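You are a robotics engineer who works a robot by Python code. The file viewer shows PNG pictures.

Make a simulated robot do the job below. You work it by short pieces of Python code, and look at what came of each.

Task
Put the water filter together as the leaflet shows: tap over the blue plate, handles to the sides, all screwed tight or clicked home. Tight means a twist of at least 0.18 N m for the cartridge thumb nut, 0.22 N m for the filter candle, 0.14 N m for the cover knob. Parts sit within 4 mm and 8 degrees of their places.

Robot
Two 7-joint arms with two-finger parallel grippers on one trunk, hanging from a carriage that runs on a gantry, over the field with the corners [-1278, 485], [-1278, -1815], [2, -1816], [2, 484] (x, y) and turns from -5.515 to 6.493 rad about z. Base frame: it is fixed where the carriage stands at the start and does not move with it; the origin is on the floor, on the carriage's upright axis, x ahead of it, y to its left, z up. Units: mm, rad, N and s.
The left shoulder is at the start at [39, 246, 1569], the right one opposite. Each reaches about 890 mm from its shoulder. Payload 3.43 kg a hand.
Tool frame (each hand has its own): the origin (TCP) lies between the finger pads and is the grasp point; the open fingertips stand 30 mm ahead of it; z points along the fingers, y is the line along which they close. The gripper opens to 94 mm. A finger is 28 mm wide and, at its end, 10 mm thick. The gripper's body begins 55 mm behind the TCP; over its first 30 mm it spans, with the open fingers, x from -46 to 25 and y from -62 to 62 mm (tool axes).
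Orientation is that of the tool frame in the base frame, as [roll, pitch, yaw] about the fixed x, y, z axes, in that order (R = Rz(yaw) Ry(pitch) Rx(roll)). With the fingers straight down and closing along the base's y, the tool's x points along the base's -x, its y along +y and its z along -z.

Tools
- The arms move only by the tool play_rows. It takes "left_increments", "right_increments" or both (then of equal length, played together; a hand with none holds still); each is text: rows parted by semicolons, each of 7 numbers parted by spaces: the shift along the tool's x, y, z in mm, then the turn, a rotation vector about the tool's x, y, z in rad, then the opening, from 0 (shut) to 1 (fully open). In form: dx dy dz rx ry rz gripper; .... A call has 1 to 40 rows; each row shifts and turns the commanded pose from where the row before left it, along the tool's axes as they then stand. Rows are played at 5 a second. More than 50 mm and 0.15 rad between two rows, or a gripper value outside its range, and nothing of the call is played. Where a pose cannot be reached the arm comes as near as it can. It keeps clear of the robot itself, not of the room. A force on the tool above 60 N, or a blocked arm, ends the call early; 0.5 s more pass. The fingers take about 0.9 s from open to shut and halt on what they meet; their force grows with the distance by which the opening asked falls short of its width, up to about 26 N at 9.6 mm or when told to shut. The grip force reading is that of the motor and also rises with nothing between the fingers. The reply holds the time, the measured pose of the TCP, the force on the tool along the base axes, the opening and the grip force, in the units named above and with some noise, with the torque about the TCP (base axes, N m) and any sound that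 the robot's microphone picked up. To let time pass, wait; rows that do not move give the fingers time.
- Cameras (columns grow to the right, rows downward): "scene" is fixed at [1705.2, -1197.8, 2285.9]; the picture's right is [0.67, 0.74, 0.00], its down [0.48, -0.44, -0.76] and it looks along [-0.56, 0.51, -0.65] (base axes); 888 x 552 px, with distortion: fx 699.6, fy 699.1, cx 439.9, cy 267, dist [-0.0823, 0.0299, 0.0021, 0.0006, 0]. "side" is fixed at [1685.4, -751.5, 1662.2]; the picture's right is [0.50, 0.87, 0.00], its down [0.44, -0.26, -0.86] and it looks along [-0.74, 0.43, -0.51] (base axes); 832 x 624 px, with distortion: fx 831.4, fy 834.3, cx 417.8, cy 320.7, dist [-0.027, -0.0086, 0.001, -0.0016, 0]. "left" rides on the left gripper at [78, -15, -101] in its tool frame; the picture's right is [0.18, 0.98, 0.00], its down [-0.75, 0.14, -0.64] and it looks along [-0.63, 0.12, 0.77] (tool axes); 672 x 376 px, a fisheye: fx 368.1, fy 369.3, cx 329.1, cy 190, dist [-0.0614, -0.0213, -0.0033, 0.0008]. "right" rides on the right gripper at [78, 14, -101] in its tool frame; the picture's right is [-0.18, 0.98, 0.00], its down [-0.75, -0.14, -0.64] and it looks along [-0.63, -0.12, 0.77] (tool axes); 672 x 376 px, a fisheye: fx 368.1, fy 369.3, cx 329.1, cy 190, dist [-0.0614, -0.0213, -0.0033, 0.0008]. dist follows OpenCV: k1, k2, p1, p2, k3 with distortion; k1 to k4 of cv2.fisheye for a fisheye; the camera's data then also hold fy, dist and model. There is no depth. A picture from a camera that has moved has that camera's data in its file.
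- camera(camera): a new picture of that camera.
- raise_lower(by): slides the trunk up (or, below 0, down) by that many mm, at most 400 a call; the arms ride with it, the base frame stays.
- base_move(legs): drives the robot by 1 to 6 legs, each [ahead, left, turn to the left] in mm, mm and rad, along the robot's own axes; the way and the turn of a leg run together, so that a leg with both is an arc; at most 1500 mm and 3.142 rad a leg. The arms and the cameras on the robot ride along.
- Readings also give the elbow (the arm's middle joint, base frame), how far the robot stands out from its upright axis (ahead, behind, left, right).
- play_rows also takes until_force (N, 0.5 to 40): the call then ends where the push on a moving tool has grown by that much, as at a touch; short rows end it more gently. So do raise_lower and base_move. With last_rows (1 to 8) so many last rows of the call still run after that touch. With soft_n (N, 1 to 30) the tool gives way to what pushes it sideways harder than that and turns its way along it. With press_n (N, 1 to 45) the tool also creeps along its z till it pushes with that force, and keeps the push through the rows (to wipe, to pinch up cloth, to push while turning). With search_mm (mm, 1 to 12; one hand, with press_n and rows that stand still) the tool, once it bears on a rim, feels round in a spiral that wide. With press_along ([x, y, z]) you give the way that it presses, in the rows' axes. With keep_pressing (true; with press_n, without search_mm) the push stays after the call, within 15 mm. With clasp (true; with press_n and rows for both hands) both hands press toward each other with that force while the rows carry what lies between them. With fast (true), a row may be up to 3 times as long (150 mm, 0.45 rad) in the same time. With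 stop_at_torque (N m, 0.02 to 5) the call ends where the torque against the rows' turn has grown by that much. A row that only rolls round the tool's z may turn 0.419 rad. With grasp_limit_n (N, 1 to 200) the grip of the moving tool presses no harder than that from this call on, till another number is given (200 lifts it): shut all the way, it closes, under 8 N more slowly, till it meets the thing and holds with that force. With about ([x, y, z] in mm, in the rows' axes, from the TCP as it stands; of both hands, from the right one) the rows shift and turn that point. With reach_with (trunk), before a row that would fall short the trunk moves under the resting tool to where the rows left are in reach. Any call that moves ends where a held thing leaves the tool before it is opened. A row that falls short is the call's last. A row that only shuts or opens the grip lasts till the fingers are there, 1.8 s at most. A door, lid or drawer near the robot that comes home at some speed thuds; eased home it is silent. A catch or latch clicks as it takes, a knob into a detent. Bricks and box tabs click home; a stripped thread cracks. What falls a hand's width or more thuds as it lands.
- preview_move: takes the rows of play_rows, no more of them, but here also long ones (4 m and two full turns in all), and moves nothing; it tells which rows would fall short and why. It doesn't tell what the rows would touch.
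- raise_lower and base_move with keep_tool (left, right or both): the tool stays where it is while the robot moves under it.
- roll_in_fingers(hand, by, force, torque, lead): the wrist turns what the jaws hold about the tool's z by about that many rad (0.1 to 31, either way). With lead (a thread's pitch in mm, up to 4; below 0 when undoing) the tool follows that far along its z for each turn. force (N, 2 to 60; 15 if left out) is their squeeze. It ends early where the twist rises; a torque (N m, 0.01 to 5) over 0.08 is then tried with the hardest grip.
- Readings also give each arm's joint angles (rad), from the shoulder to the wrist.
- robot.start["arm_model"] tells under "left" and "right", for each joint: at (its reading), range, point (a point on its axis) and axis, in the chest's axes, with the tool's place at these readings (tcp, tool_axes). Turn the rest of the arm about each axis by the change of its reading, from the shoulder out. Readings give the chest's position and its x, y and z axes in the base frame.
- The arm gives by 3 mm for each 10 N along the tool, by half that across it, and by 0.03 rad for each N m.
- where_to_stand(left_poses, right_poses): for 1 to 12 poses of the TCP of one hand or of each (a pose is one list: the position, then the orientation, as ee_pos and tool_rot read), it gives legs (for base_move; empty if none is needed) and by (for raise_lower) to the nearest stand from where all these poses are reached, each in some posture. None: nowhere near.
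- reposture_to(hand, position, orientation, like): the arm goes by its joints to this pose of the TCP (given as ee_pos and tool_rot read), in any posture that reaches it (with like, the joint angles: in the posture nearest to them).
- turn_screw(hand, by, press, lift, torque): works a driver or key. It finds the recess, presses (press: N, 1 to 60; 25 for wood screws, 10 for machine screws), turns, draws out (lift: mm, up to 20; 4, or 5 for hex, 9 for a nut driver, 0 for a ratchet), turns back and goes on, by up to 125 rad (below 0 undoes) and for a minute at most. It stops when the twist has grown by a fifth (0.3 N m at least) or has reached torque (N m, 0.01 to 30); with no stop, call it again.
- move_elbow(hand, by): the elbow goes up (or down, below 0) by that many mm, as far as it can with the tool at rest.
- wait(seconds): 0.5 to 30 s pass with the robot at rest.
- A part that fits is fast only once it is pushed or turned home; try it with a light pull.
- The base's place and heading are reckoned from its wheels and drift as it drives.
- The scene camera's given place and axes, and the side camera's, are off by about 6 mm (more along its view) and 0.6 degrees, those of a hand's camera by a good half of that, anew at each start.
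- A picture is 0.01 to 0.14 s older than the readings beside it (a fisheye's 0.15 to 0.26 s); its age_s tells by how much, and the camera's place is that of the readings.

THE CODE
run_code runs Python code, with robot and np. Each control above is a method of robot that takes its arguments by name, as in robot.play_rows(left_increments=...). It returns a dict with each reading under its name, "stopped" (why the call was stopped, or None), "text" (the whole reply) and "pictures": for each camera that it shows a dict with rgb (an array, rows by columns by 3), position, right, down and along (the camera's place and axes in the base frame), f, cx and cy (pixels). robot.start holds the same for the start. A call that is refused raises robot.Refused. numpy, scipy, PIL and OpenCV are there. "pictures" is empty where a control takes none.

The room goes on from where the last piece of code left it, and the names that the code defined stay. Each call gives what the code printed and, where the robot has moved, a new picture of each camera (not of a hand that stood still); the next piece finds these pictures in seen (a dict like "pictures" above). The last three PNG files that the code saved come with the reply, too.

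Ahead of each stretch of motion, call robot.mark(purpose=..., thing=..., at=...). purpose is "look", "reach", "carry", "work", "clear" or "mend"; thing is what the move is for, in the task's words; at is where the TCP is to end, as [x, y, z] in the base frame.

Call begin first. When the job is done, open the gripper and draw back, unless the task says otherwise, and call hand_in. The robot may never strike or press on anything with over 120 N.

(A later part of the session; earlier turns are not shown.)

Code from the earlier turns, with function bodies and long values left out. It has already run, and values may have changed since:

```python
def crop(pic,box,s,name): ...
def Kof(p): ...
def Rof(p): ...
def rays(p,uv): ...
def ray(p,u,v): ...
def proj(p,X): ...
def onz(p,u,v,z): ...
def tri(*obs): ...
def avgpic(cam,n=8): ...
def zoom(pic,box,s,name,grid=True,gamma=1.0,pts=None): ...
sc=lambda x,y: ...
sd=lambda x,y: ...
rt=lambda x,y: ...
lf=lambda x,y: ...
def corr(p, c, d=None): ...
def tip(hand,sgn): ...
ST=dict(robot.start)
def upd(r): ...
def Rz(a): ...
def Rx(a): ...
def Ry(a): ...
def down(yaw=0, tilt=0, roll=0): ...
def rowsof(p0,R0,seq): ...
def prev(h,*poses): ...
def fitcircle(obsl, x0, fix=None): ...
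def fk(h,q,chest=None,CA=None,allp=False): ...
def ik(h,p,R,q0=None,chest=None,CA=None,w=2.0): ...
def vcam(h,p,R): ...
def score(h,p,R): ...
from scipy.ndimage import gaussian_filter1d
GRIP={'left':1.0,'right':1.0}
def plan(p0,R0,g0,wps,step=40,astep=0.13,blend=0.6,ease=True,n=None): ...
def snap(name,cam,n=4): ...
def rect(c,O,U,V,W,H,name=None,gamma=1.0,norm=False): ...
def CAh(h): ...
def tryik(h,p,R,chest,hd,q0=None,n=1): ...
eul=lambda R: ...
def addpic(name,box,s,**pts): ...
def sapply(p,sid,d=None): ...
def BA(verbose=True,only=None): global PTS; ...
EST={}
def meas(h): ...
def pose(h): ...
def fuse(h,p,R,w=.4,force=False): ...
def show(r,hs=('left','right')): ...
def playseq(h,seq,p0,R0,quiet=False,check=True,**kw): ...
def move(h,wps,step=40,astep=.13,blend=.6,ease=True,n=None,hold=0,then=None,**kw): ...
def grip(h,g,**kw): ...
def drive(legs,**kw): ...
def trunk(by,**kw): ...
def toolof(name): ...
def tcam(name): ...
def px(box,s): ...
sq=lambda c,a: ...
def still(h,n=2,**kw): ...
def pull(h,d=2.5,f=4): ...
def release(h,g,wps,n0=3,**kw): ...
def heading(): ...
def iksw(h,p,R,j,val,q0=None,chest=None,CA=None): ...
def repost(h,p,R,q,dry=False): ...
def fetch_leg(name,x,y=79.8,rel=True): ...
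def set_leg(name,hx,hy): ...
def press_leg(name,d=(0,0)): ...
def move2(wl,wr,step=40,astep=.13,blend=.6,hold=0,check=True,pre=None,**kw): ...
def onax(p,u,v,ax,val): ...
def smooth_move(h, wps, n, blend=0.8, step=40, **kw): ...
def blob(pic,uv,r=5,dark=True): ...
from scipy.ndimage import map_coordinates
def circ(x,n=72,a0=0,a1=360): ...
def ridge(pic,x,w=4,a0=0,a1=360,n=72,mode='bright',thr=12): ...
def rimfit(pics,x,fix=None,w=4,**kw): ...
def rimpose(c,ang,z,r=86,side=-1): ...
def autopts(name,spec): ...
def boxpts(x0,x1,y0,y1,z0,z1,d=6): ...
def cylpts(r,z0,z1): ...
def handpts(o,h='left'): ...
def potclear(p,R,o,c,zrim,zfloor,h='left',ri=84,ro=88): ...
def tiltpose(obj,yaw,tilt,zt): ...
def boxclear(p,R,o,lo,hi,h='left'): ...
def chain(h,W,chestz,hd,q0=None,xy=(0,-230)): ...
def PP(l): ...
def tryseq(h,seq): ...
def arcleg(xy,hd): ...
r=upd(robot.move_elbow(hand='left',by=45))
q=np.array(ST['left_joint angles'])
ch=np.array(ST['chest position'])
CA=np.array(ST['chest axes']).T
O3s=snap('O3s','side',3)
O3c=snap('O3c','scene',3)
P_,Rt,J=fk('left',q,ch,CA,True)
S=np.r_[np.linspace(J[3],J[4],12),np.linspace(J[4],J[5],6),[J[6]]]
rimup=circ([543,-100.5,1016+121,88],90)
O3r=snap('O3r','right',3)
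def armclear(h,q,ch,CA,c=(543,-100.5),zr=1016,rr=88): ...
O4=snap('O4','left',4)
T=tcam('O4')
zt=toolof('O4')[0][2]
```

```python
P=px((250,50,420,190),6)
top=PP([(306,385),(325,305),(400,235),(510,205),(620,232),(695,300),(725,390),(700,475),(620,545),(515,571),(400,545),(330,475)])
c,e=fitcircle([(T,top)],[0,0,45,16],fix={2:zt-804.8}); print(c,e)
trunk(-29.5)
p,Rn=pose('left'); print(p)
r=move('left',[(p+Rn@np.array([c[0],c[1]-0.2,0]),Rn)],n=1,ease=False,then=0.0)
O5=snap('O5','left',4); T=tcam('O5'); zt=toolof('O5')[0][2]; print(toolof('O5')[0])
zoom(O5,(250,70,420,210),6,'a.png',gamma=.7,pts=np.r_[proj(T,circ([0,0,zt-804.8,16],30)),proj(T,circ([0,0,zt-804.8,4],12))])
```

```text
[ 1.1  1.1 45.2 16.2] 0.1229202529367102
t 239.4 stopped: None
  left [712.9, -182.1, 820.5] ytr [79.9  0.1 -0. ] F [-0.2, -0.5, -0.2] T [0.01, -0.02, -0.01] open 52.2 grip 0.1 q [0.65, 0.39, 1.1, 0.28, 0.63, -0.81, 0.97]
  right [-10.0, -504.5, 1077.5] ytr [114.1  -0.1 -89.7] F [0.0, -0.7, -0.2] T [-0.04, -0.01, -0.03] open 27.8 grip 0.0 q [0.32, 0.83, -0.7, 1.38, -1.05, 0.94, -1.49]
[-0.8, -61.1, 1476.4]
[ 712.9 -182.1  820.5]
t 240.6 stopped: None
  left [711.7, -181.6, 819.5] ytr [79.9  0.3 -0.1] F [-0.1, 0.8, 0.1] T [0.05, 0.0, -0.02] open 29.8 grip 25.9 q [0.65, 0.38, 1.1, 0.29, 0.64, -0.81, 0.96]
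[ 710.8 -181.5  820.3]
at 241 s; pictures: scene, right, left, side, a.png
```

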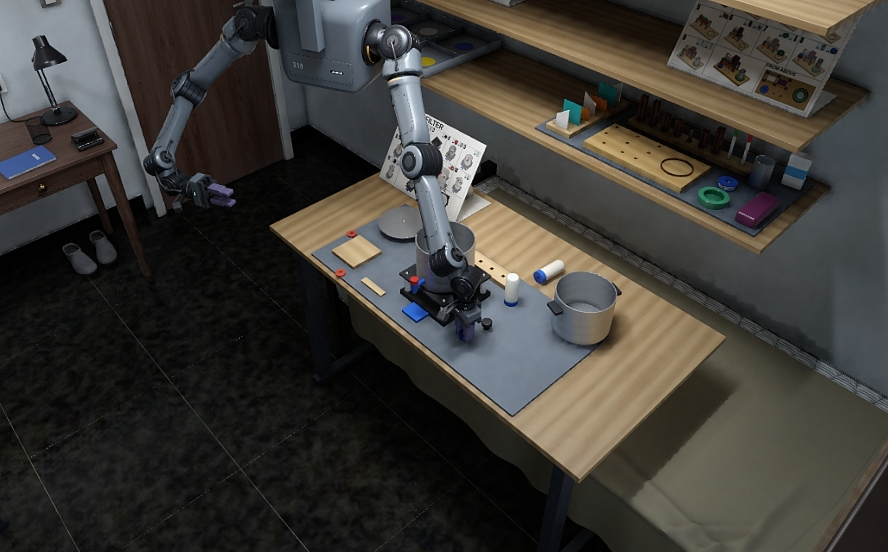

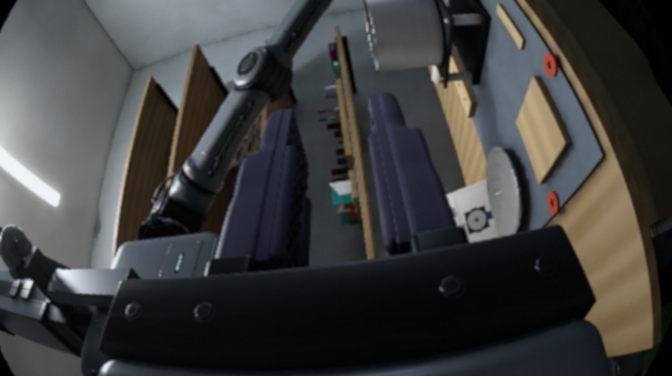

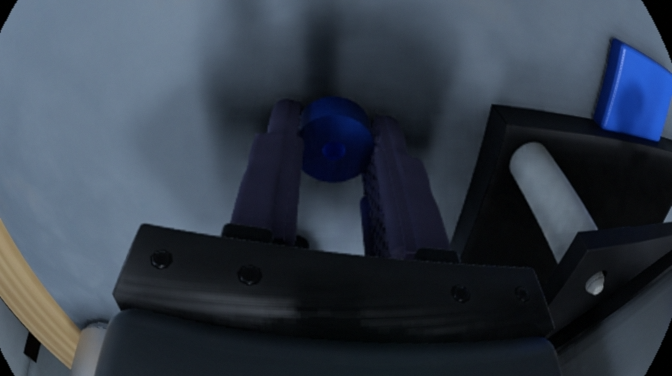

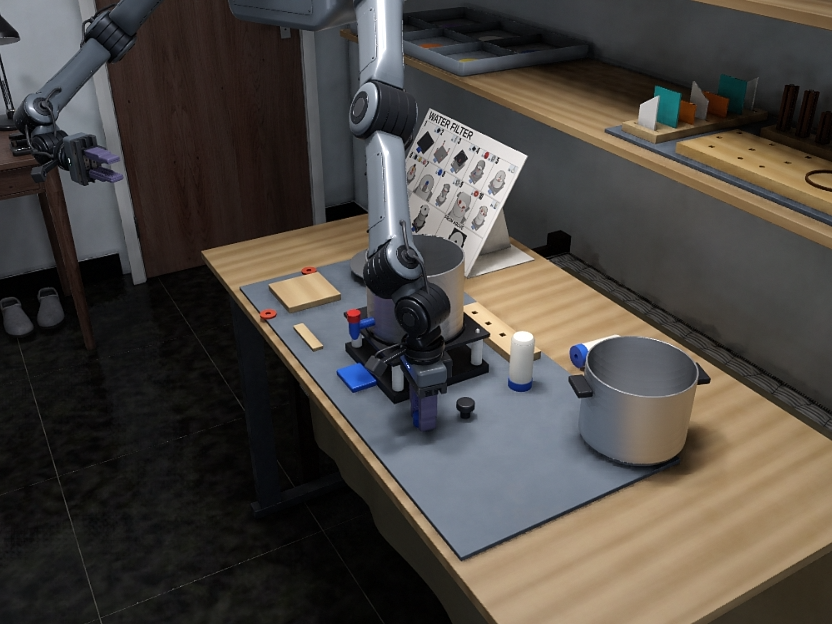

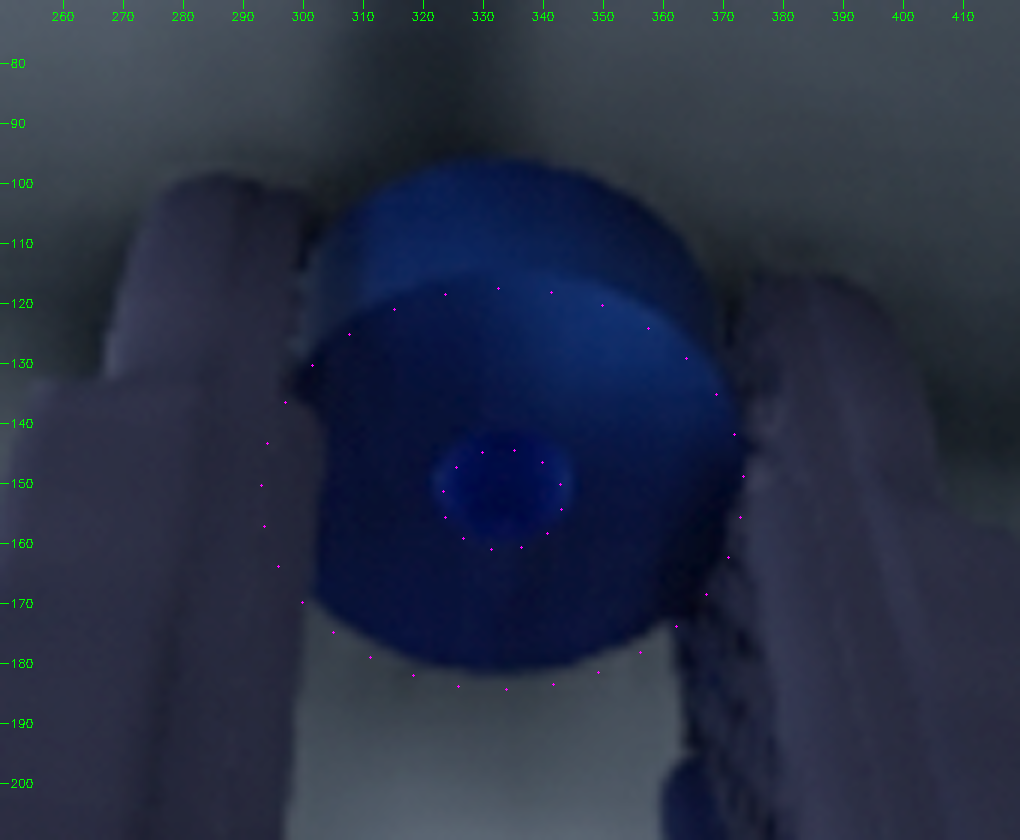

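```python
robot.mark(purpose='carry',thing='cartridge thumb nut',at=[542.5,-100.5,1009])
trunk(148)
R=down(90)
r=move('left',[(np.array([690,-172,1078]),down(82)),(np.array([542.3,-100,1080]),R),(np.array([542.3,-100,1030]),R)],blend=.5)
O6=snap('O6','left',6); T=tcam('O6'); zt=toolof('O6')[0][2]; print(toolof('O6')[0])
x=rimfit([T],[0,0,zt-1016,86],fix={3:86},w=6,mode='bright')
zoom(O6,(250,20,420,200),5,'a.png',gamma=.6,pts=np.r_[proj(T,circ([0,0,15.5,16.2],30)),proj(T,circ([0,0,zt-962.5,26.2],40))])
```

```text
t 243.0 stopped: None
  left [711.8, -182.1, 967.1] ytr [79.9  0.2 -0.1] F [-0.2, 0.4, 0.6] T [0.0, 0.0, 0.04] open 29.8 grip 26.2 q [0.65, 0.38, 1.1, 0.29, 0.64, -0.81, 0.96]
  right [-10.3, -505.4, 1226.0] ytr [113.9  -0.1 -89.7] F [-0.3, -0.6, 0.0] T [0.05, 0.01, -0.01] open 27.8 grip 0.1 q [0.32, 0.83, -0.7, 1.38, -1.05, 0.93, -1.49]
[-0.1, -60.5, 1624.3]
t 245.6 stopped: None
  left [542.8, -99.6, 1030.7] ytr [90.   0.1 -0. ] F [-0.4, 0.1, -0.3] T [-0.04, 0.0, 0.03] open 29.8 grip 25.5 q [0.81, -0.22, 1.79, 1.56, 1.14, -0.73, -0.11]
[ 542.   -98.3 1032.7]
rim [ 2.1  0.2 15.6 86. ] n [23] med 0.28
at 246 s; pictures: scene, right, left, side, a.png
```

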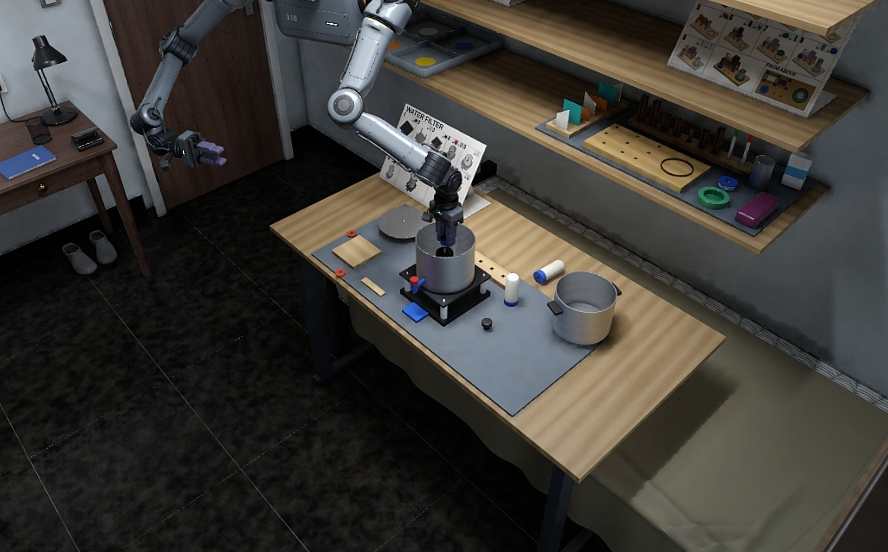

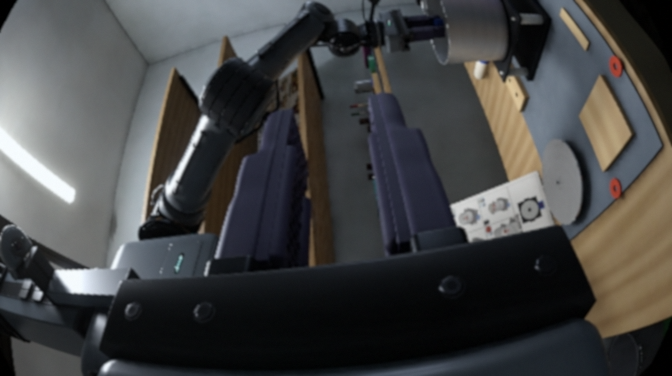

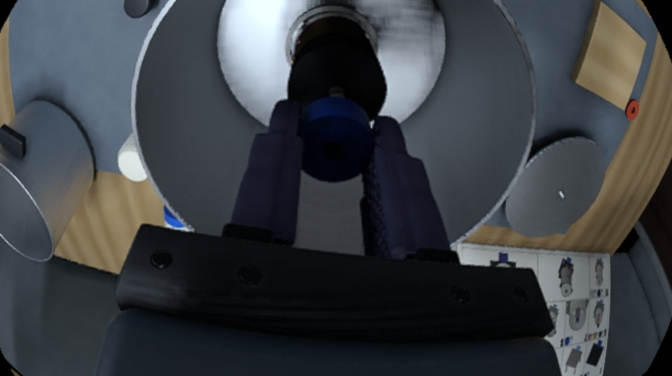

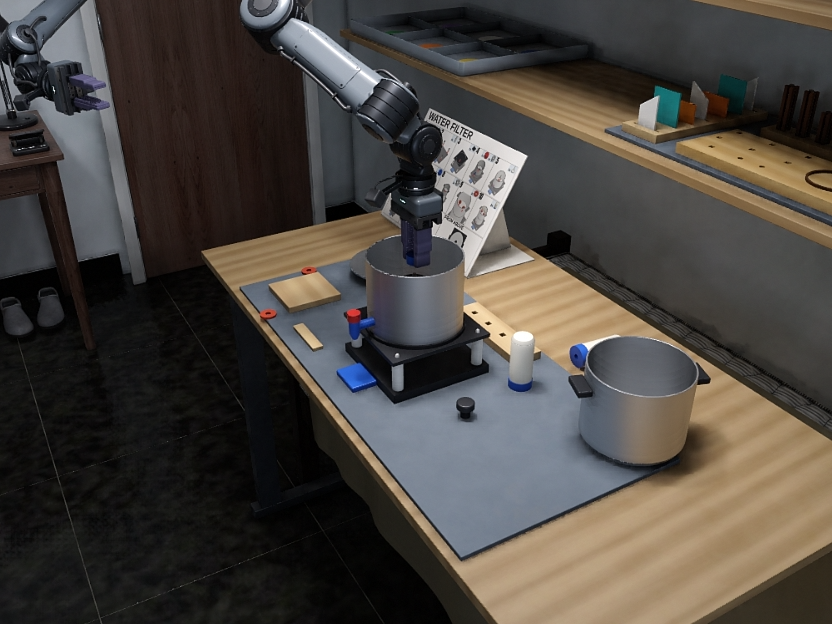

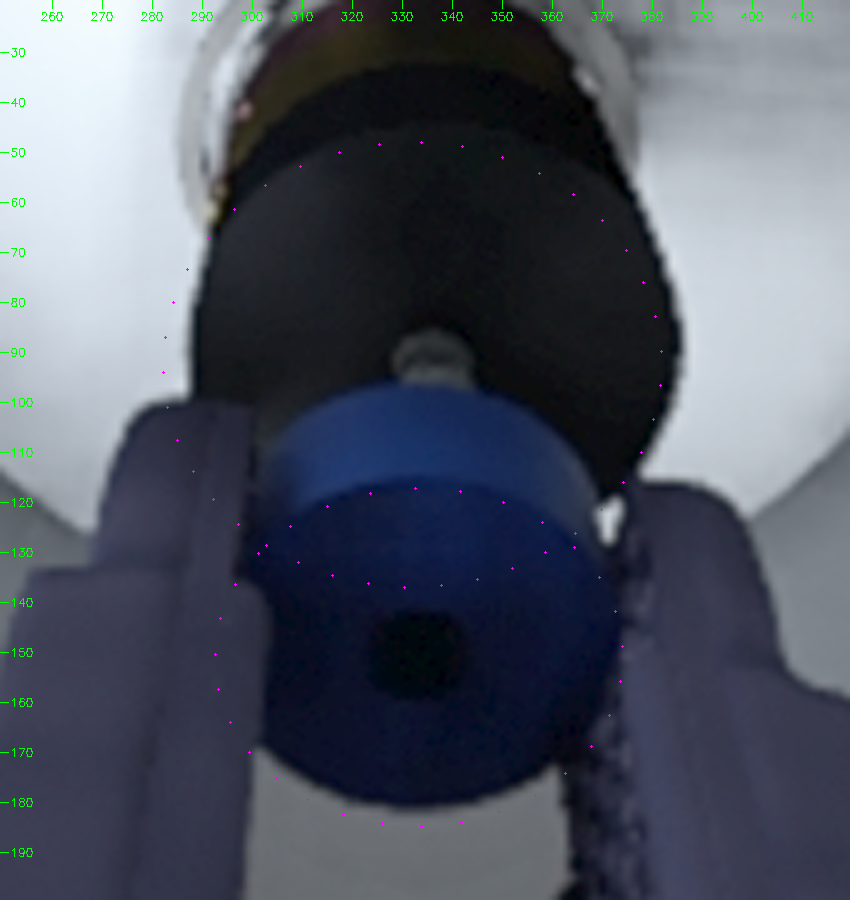

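```python
P=px((250,20,420,200),5); zt=1031.3
print('rod',onz(T,*P(433,364),zt-962.5),'nut',onz(T,*P(416,652),15.3))
blk=PP([(190,350),(205,265),(260,185),(340,140),(430,124),(520,140),(600,190),(660,270),(682,350),(668,420),(195,395)])
print(fitcircle([(T,blk)],[0,0,68,26.2],fix={2:zt-962.5}),fitcircle([(T,blk)],[0,0,68,26.2],fix={3:26.2}))
print(ST['left joints allow a turn about the tool\'s z of'] if 'left joints allow a turn about the tool\'s z of' in ST else [k for k in ST if 'allow' in k])
```

```text
rod [ 2.3  1.7 68.8] nut [ 1.5 -0.5 15.3]
(array([ 3.2,  1.6, 68.8, 25.5]), np.float64(0.2983012835626882)) (array([ 1.2,  2.1, 73.4, 26.2]), np.float64(0.30616756372708676))
[6.283, -3.665]
at 246 s; pictures: none, as the robot has not moved
```

```python
p,_=pose('left'); print(p)
q=p+[-2.2,-0.6,0]
r=move('left',[(np.array([q[0],q[1],1014]),R)],step=8)
p,_=pose('left')
r=move('left',[(np.array([p[0],p[1],996]),R)],step=2,ease=False,until_force=3)
O7=snap('O7','left',4); T=tcam('O7'); zt=toolof('O7')[0][2]; print(toolof('O7')[0])
zoom(O7,(250,40,420,220),5,'a.png',gamma=.5,pts=np.r_[proj(T,circ([1.5,-0.3,15.3,16.2],30)),proj(T,circ([1.5,-0.3,zt-962.5,26.2],40))])
```

```text
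[ 542.5  -99.8 1030.3]
t 246.7 stopped: None
  left [539.6, -101.8, 1014.7] ytr [90.  -0.   0.1] F [-0.5, 0.0, -0.3] T [-0.01, -0.04, 0.0] open 29.8 grip 26.2 q [0.8, -0.22, 1.81, 1.52, 1.08, -0.72, -0.05]
t 249.4 stopped: stopped in row 10 (left hand): the force on the tool changed by as much as was asked; the commanded pose now lies on the row's line, as far along as the tool got
  left [539.5, -102.0, 999.3] ytr [90.   0.1 -0. ] F [-0.6, -0.1, 0.7] T [0.04, -0.03, 0.02] open 29.8 grip 26.0 q [0.78, -0.21, 1.83, 1.47, 1.02, -0.71, -0.0]
[ 539.3 -100.1  998.7]
at 249 s; pictures: scene, left, side, a.png
```

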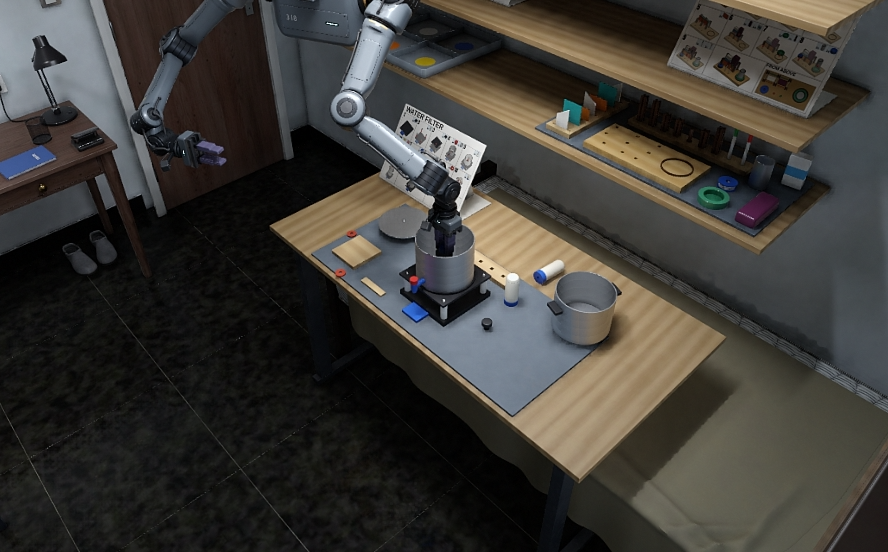

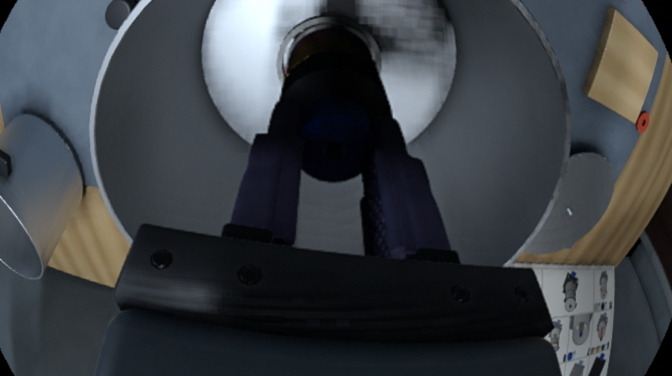

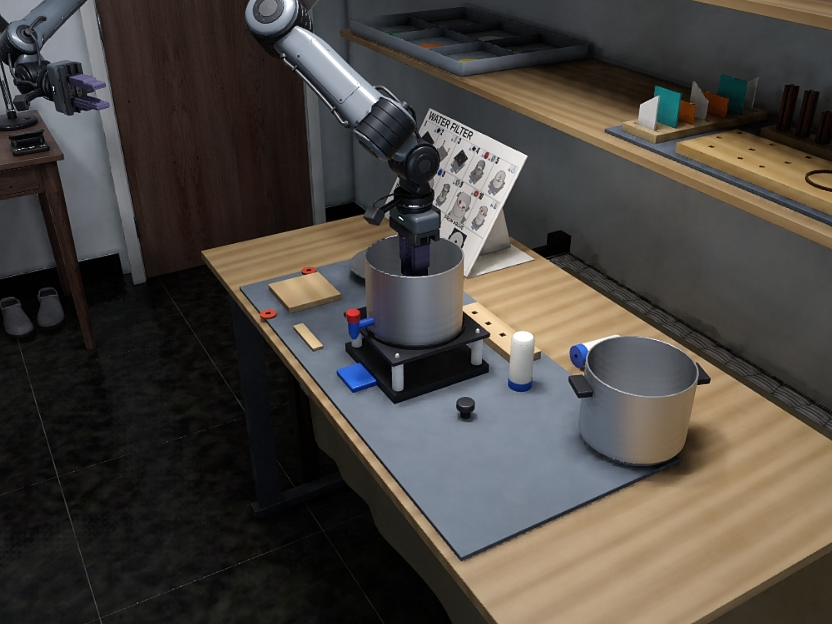

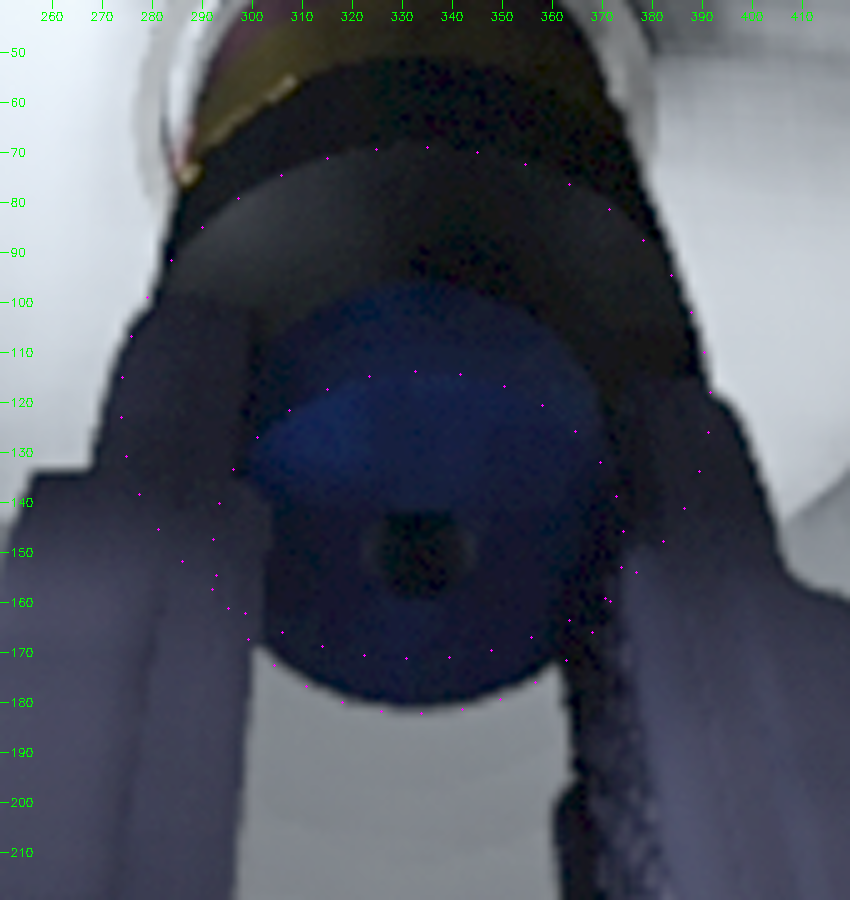

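```python
def twist(h,ang,step=.3,g=None,hold=0,**kw):
    g=GRIP[h] if g is None else g
    n=int(np.ceil(abs(ang)/step-1e-6))
    rows=['0 0 0 0 0 %.4f %.3f'%(ang/n,g)]*n+['0 0 0 0 0 0 %.3f'%g]*hold
    r=upd(robot.play_rows(**{h+'_increments':'; '.join(rows)},**kw)); GRIP[h]=g; EST.pop(h,None)
    show(r,(h,)); print('  allow',r[h+" joints allow a turn about the tool's z of"])
    return r
robot.mark(purpose='work',thing='cartridge thumb nut',at=[540,-102,996])
try:
    r=twist('left',2.7,.3,press_n=8,stop_at_torque=0.25,about=[1.3,0,0])
except robot.Refused as e:
    print('refused',e)
```

```text
t 252.0 stopped: None
  left [539.2, -104.0, 998.4] ytr [-65.    0.1   0.1] F [0.0, 0.5, 9.6] T [0.03, 0.02, 0.03] open 29.8 grip 25.8 q [0.34, -0.26, 1.19, 1.45, 1.07, -1.1, -2.17]
  allow [0.0, -6.283]
at 252 s; pictures: scene, left, side
```

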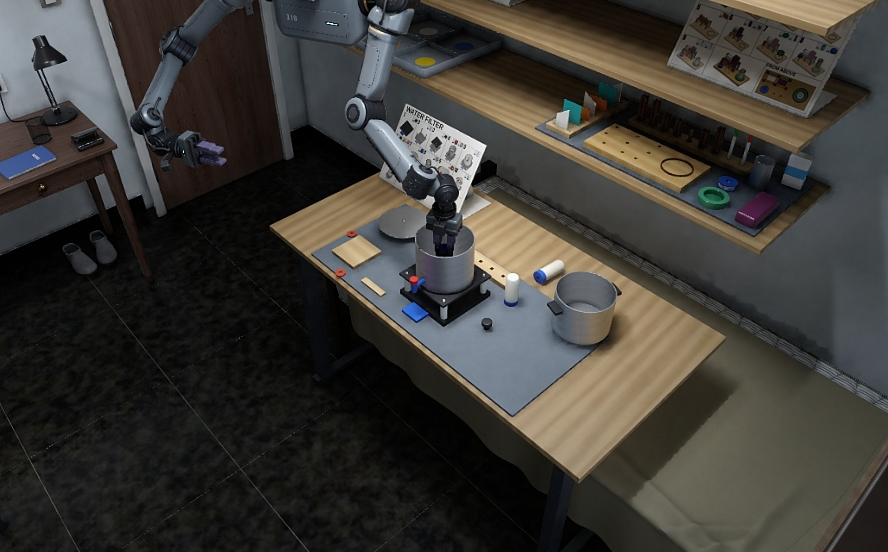

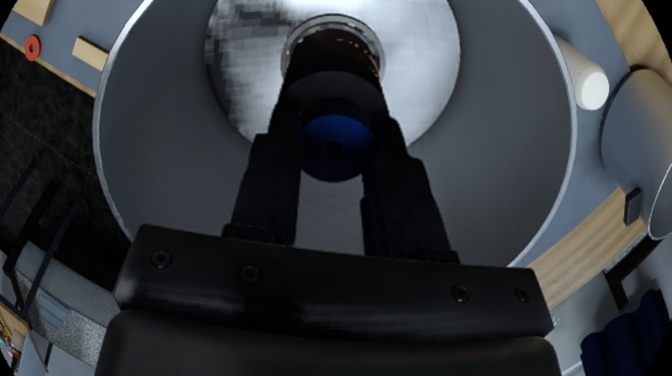

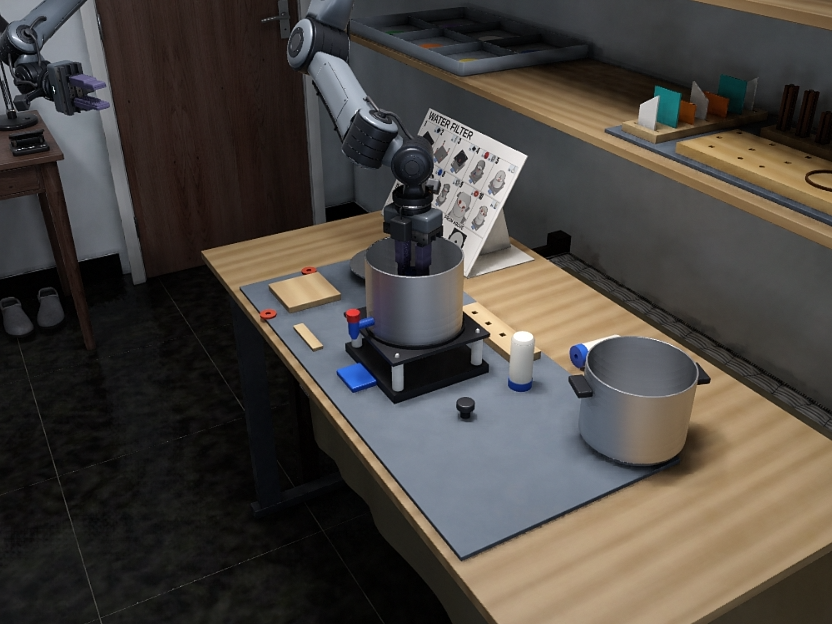

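```python
rows=['0 0 -2.4 0 0 0 0','0 0 0 0 0 0 0.46','1.3 0 0 0 0 0 0.46']+['0 0 0 0 0 -0.41 0.46']*11
r=upd(robot.play_rows(left_increments='; '.join(rows))); GRIP['left']=.46; EST.pop('left',None); show(r,('left',))
O8=snap('O8','left',4); T=tcam('O8'); zt=toolof('O8')[0][2]; print(toolof('O8')[0])
zoom(O8,(250,40,420,220),5,'a.png',gamma=.5,pts=np.r_[proj(T,circ([0,0,15.3,16.2],30)),proj(T,circ([0,0,zt-962.5,26.2],40))])
```

```text
t 255.5 stopped: None
  left [538.6, -101.6, 998.9] ytr [-166.2    0.2    0.3] F [0.8, -0.6, -0.2] T [0.02, 0.0, 0.01] open 43.7 grip 0.0 q [1.04, -0.05, 2.22, 1.5, 0.86, -0.49, 1.52]
[ 538.7 -102.   998.6]
at 256 s; pictures: scene, left, side, a.png
```

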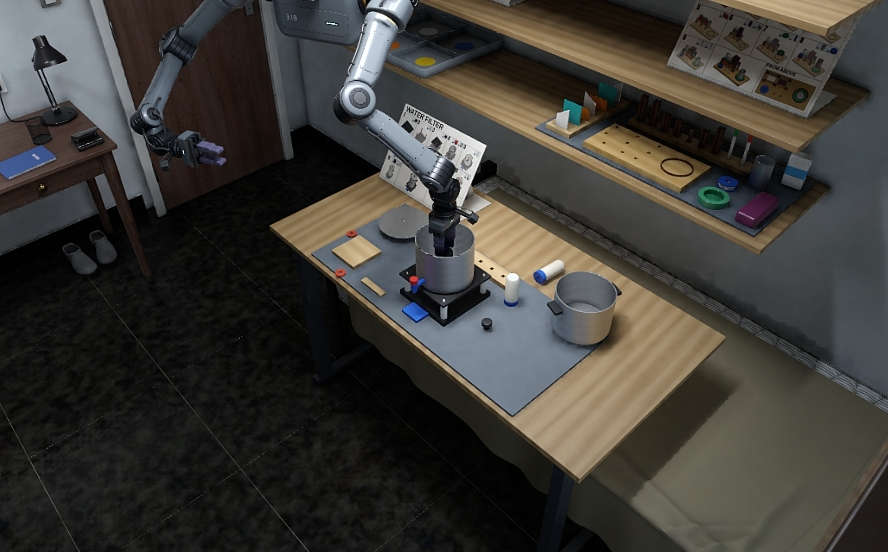

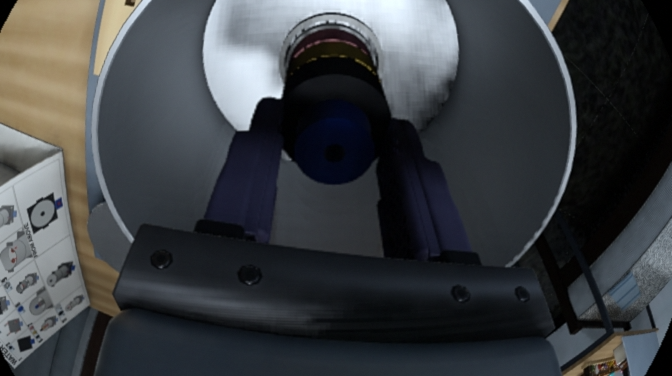

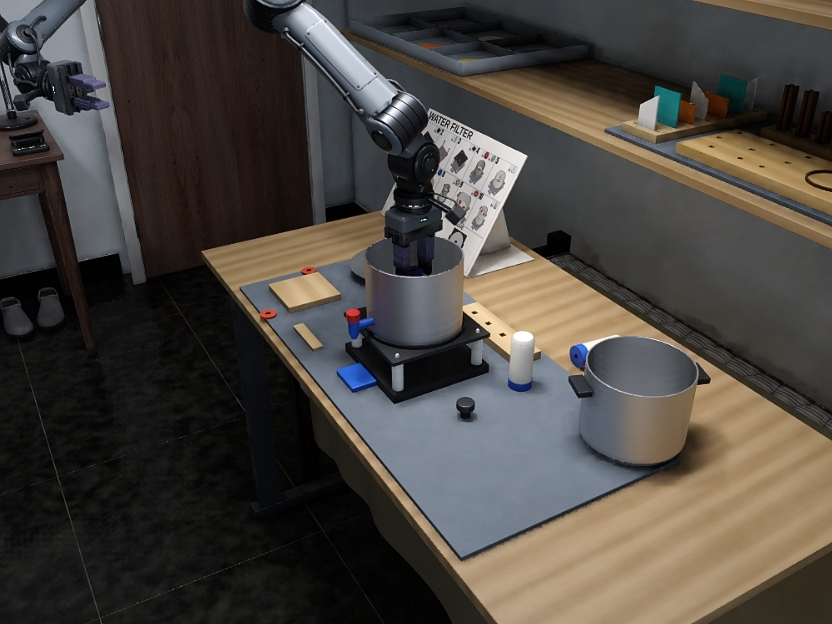

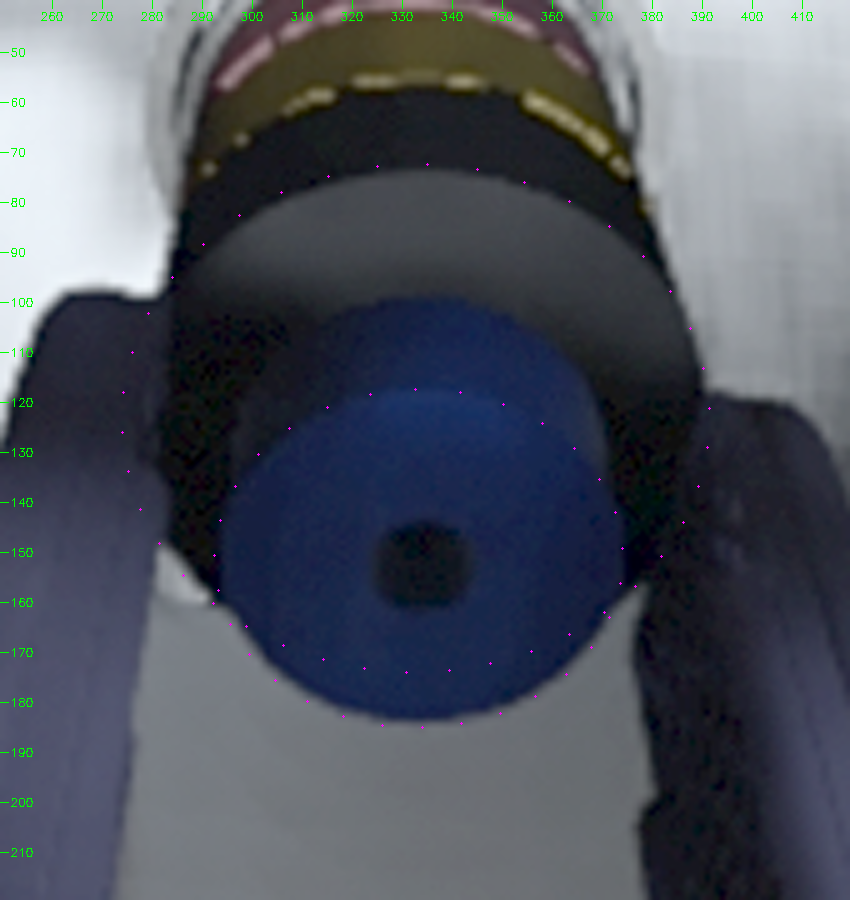

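```python
grip('left',0.0,quiet=True)
r=twist('left',4.3,.27,press_n=12,stop_at_torque=0.24)
```

```text
t 260.1 stopped: None
  left [540.3, -102.0, 997.1] ytr [-52.7   0.1  -0.1] F [-0.6, 1.2, 11.2] T [0.0, 0.08, 0.03] open 29.8 grip 25.8 q [0.33, -0.26, 1.2, 1.44, 1.05, -1.1, -1.95]
  allow [0.0, -5.934]
at 260 s; pictures: scene, left, side
```

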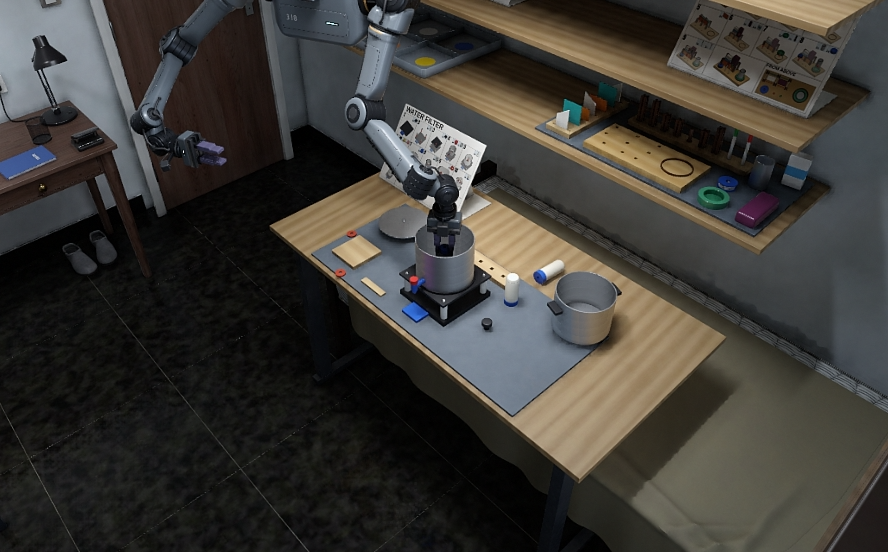

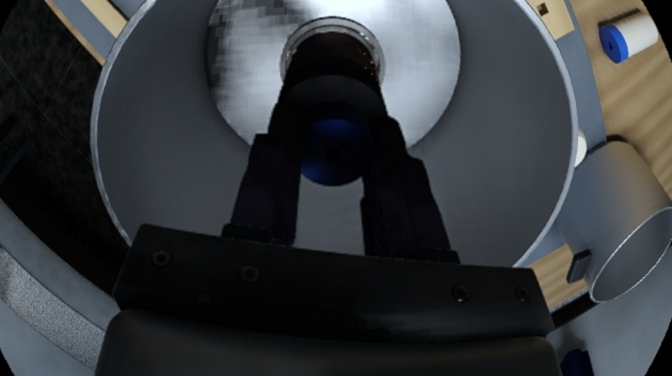

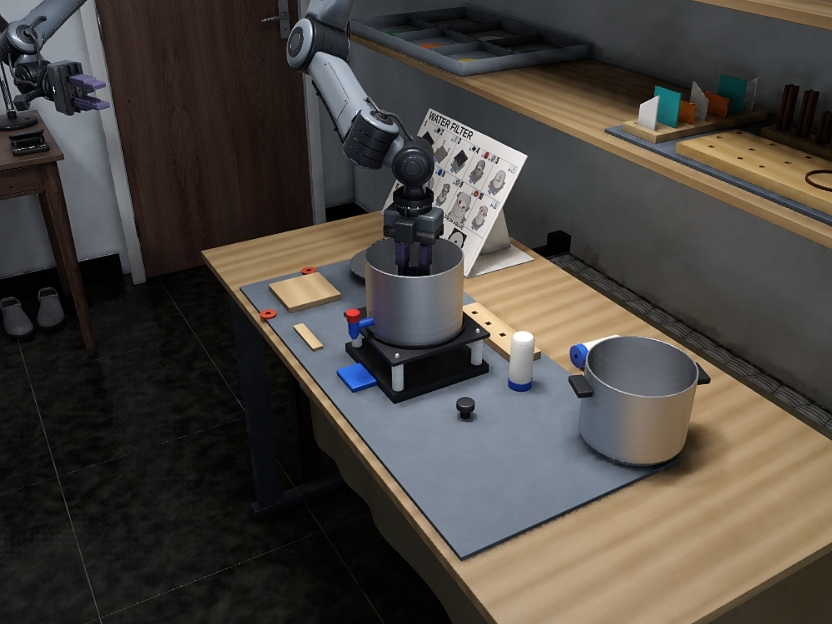

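```python
O9=snap('O9','left',4); print(toolof('O9')[0])
def rewind(h,unload,back,g,dx=0,dy=0):
    n=int(np.ceil(back/.415))
    rows=['0 0 %.2f 0 0 0 %.3f'%(-unload,GRIP[h]),'0 0 0 0 0 0 %.3f'%g]+(['%.2f %.2f 0 0 0 0 %.3f'%(dx,dy,g)] if dx or dy else [])+['0 0 0 0 0 %.4f %.3f'%(-back/n,g)]*n
    r=upd(robot.play_rows(**{h+'_increments':'; '.join(rows)})); GRIP[h]=g; EST.pop(h,None); show(r,(h,)); return r
r=rewind('left',3.6,4.3,.46)
O10=snap('O10','left',4); T=tcam('O10'); zt=toolof('O10')[0][2]; print(toolof('O10')[0])
zoom(O10,(250,40,420,220),5,'a.png',gamma=.5,pts=np.r_[proj(T,circ([0,0,15.3,16.2],30)),proj(T,circ([0,0,zt-962.5,26.2],40))])
grip('left',0.0,quiet=True)
r=twist('left',4.3,.22,press_n=14,stop_at_torque=0.22)
```

```text
[ 541.  -102.1  996.3]
t 263.6 stopped: None
  left [539.9, -102.0, 997.3] ytr [-166.2    0.3    0.3] F [0.1, 1.1, 0.1] T [-0.02, 0.02, 0.04] open 43.7 grip 0.0 q [1.04, -0.04, 2.23, 1.48, 0.85, -0.48, 1.52]
[ 539.2 -103.6  995.6]
t 269.0 stopped: None
  left [540.3, -102.3, 995.6] ytr [-52.6  -0.1   0. ] F [-1.0, 2.0, 14.0] T [0.1, 0.11, 0.06] open 30.0 grip 25.8 q [0.33, -0.26, 1.2, 1.44, 1.05, -1.1, -1.94]
  allow [0.0, -5.934]
at 269 s; pictures: scene, side, a.png
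```

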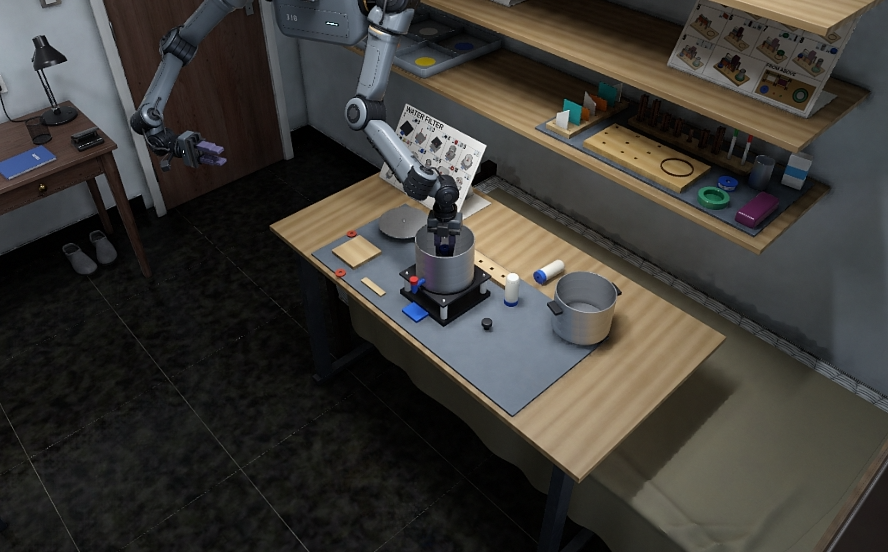

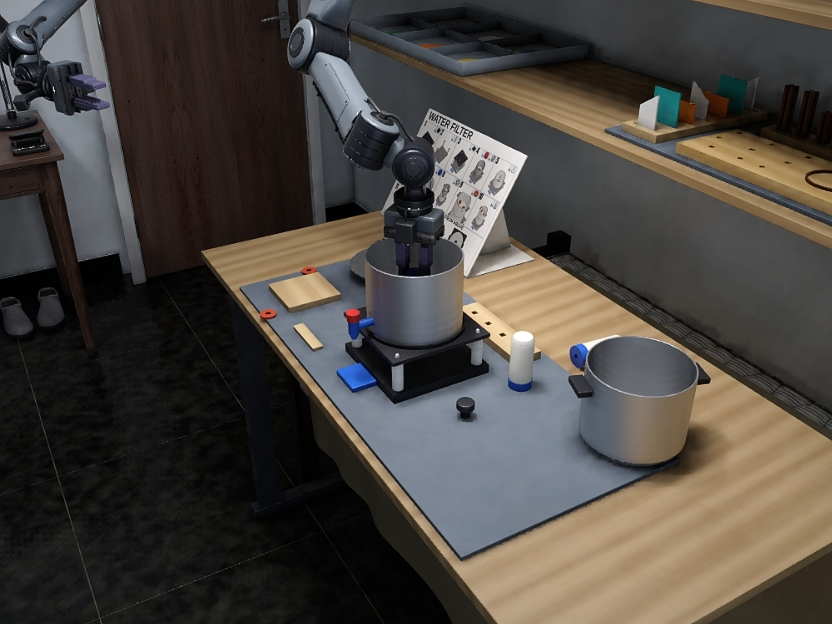

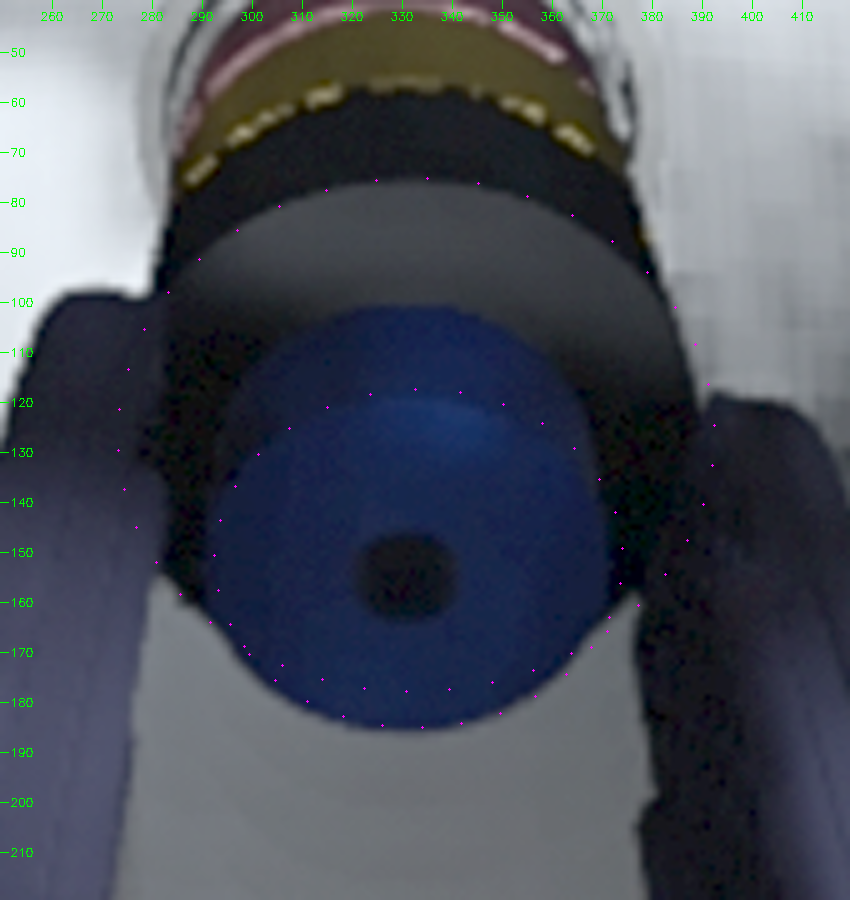

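```python
def edgepts(pic,x,angs,w=2.5,sign=0):
    g=pic['rgb'].astype(float)
    out=[]
    for a in np.radians(angs):
        X=lambda rr:np.array([x[0]+rr*np.cos(a),x[1]+rr*np.sin(a),x[2]])
        rr=np.linspace(x[3]-w,x[3]+w,41); uv=proj(pic,np.array([X(t) for t in rr]))
        v=np.stack([map_coordinates(g[...,k],[uv[:,1],uv[:,0]],order=1) for k in range(3)],1)
        d=np.linalg.norm(gaussian_filter1d(v,2.5,axis=0,order=1),axis=1); i=np.argmax(d[3:-3])+3
        out.append(uv[i])
    return out
O11=snap('O11','left',8)
for nm,z0 in (('O8',998.7),('O10',996.5),('O11',995.6)):
    T=tcam(nm)
    x=[0,0,15.3,16.2]
    for it in range(2):
        A=np.r_[np.arange(-40,41,10),np.arange(150,211,6)] if nm=='O11' else np.r_[np.arange(-60,61,10),np.arange(80,280,10)]
        x,e=fitcircle([(T,edgepts(T,x,A,1.8))],x,fix={3:16.2})
    xb,eb=fitcircle([(T,edgepts(T,[x[0],x[1],x[2]+18,16.2],np.arange(-45,46,6),1.8))],[x[0],x[1],33,16.2],fix={0:x[0],3:16.2})
    xd,ed=fitcircle([(T,edgepts(T,[x[0],x[1],z0-962.5,26.2],np.arange(-50,51,6),2))],[x[0],x[1],35,26.2],fix={0:x[0],3:26.2})
    print(nm,'top',x,round(e,2),'bottom',xb,round(eb,2),'disc',xd,round(ed,2),'gap',round(xd[2]-xb[2],1))
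zoom(O11,(250,10,420,220),4.5,'a.png',gamma=.45)
zoom(O9,(250,10,420,220),4.5,'b.png',gamma=.45)
print(toolof('O11')[0])
```

```text
O8 top [-0.1  0.4 15.9 16.2] 0.4 bottom [-0.1 -0.3 31.8 16.2] 0.4 disc [-0.1  1.3 35.4 26.2] 0.44 gap 3.5
O10 top [-0.  -0.9 14.1 16.2] 0.45 bottom [-0.  -1.6 29.8 16.2] 0.52 disc [-0.   0.2 32.5 26.2] 0.51 gap 2.7
O11 top [-1.3  0.  15.1 16.2] 0.09 bottom [-1.3 -0.3 31.1 16.2] 0.19 disc [-1.3 -0.  33.7 26.2] 0.45 gap 2.7
[ 542.6 -103.2  993.2]
at 269 s; pictures: a.png, b.png
```

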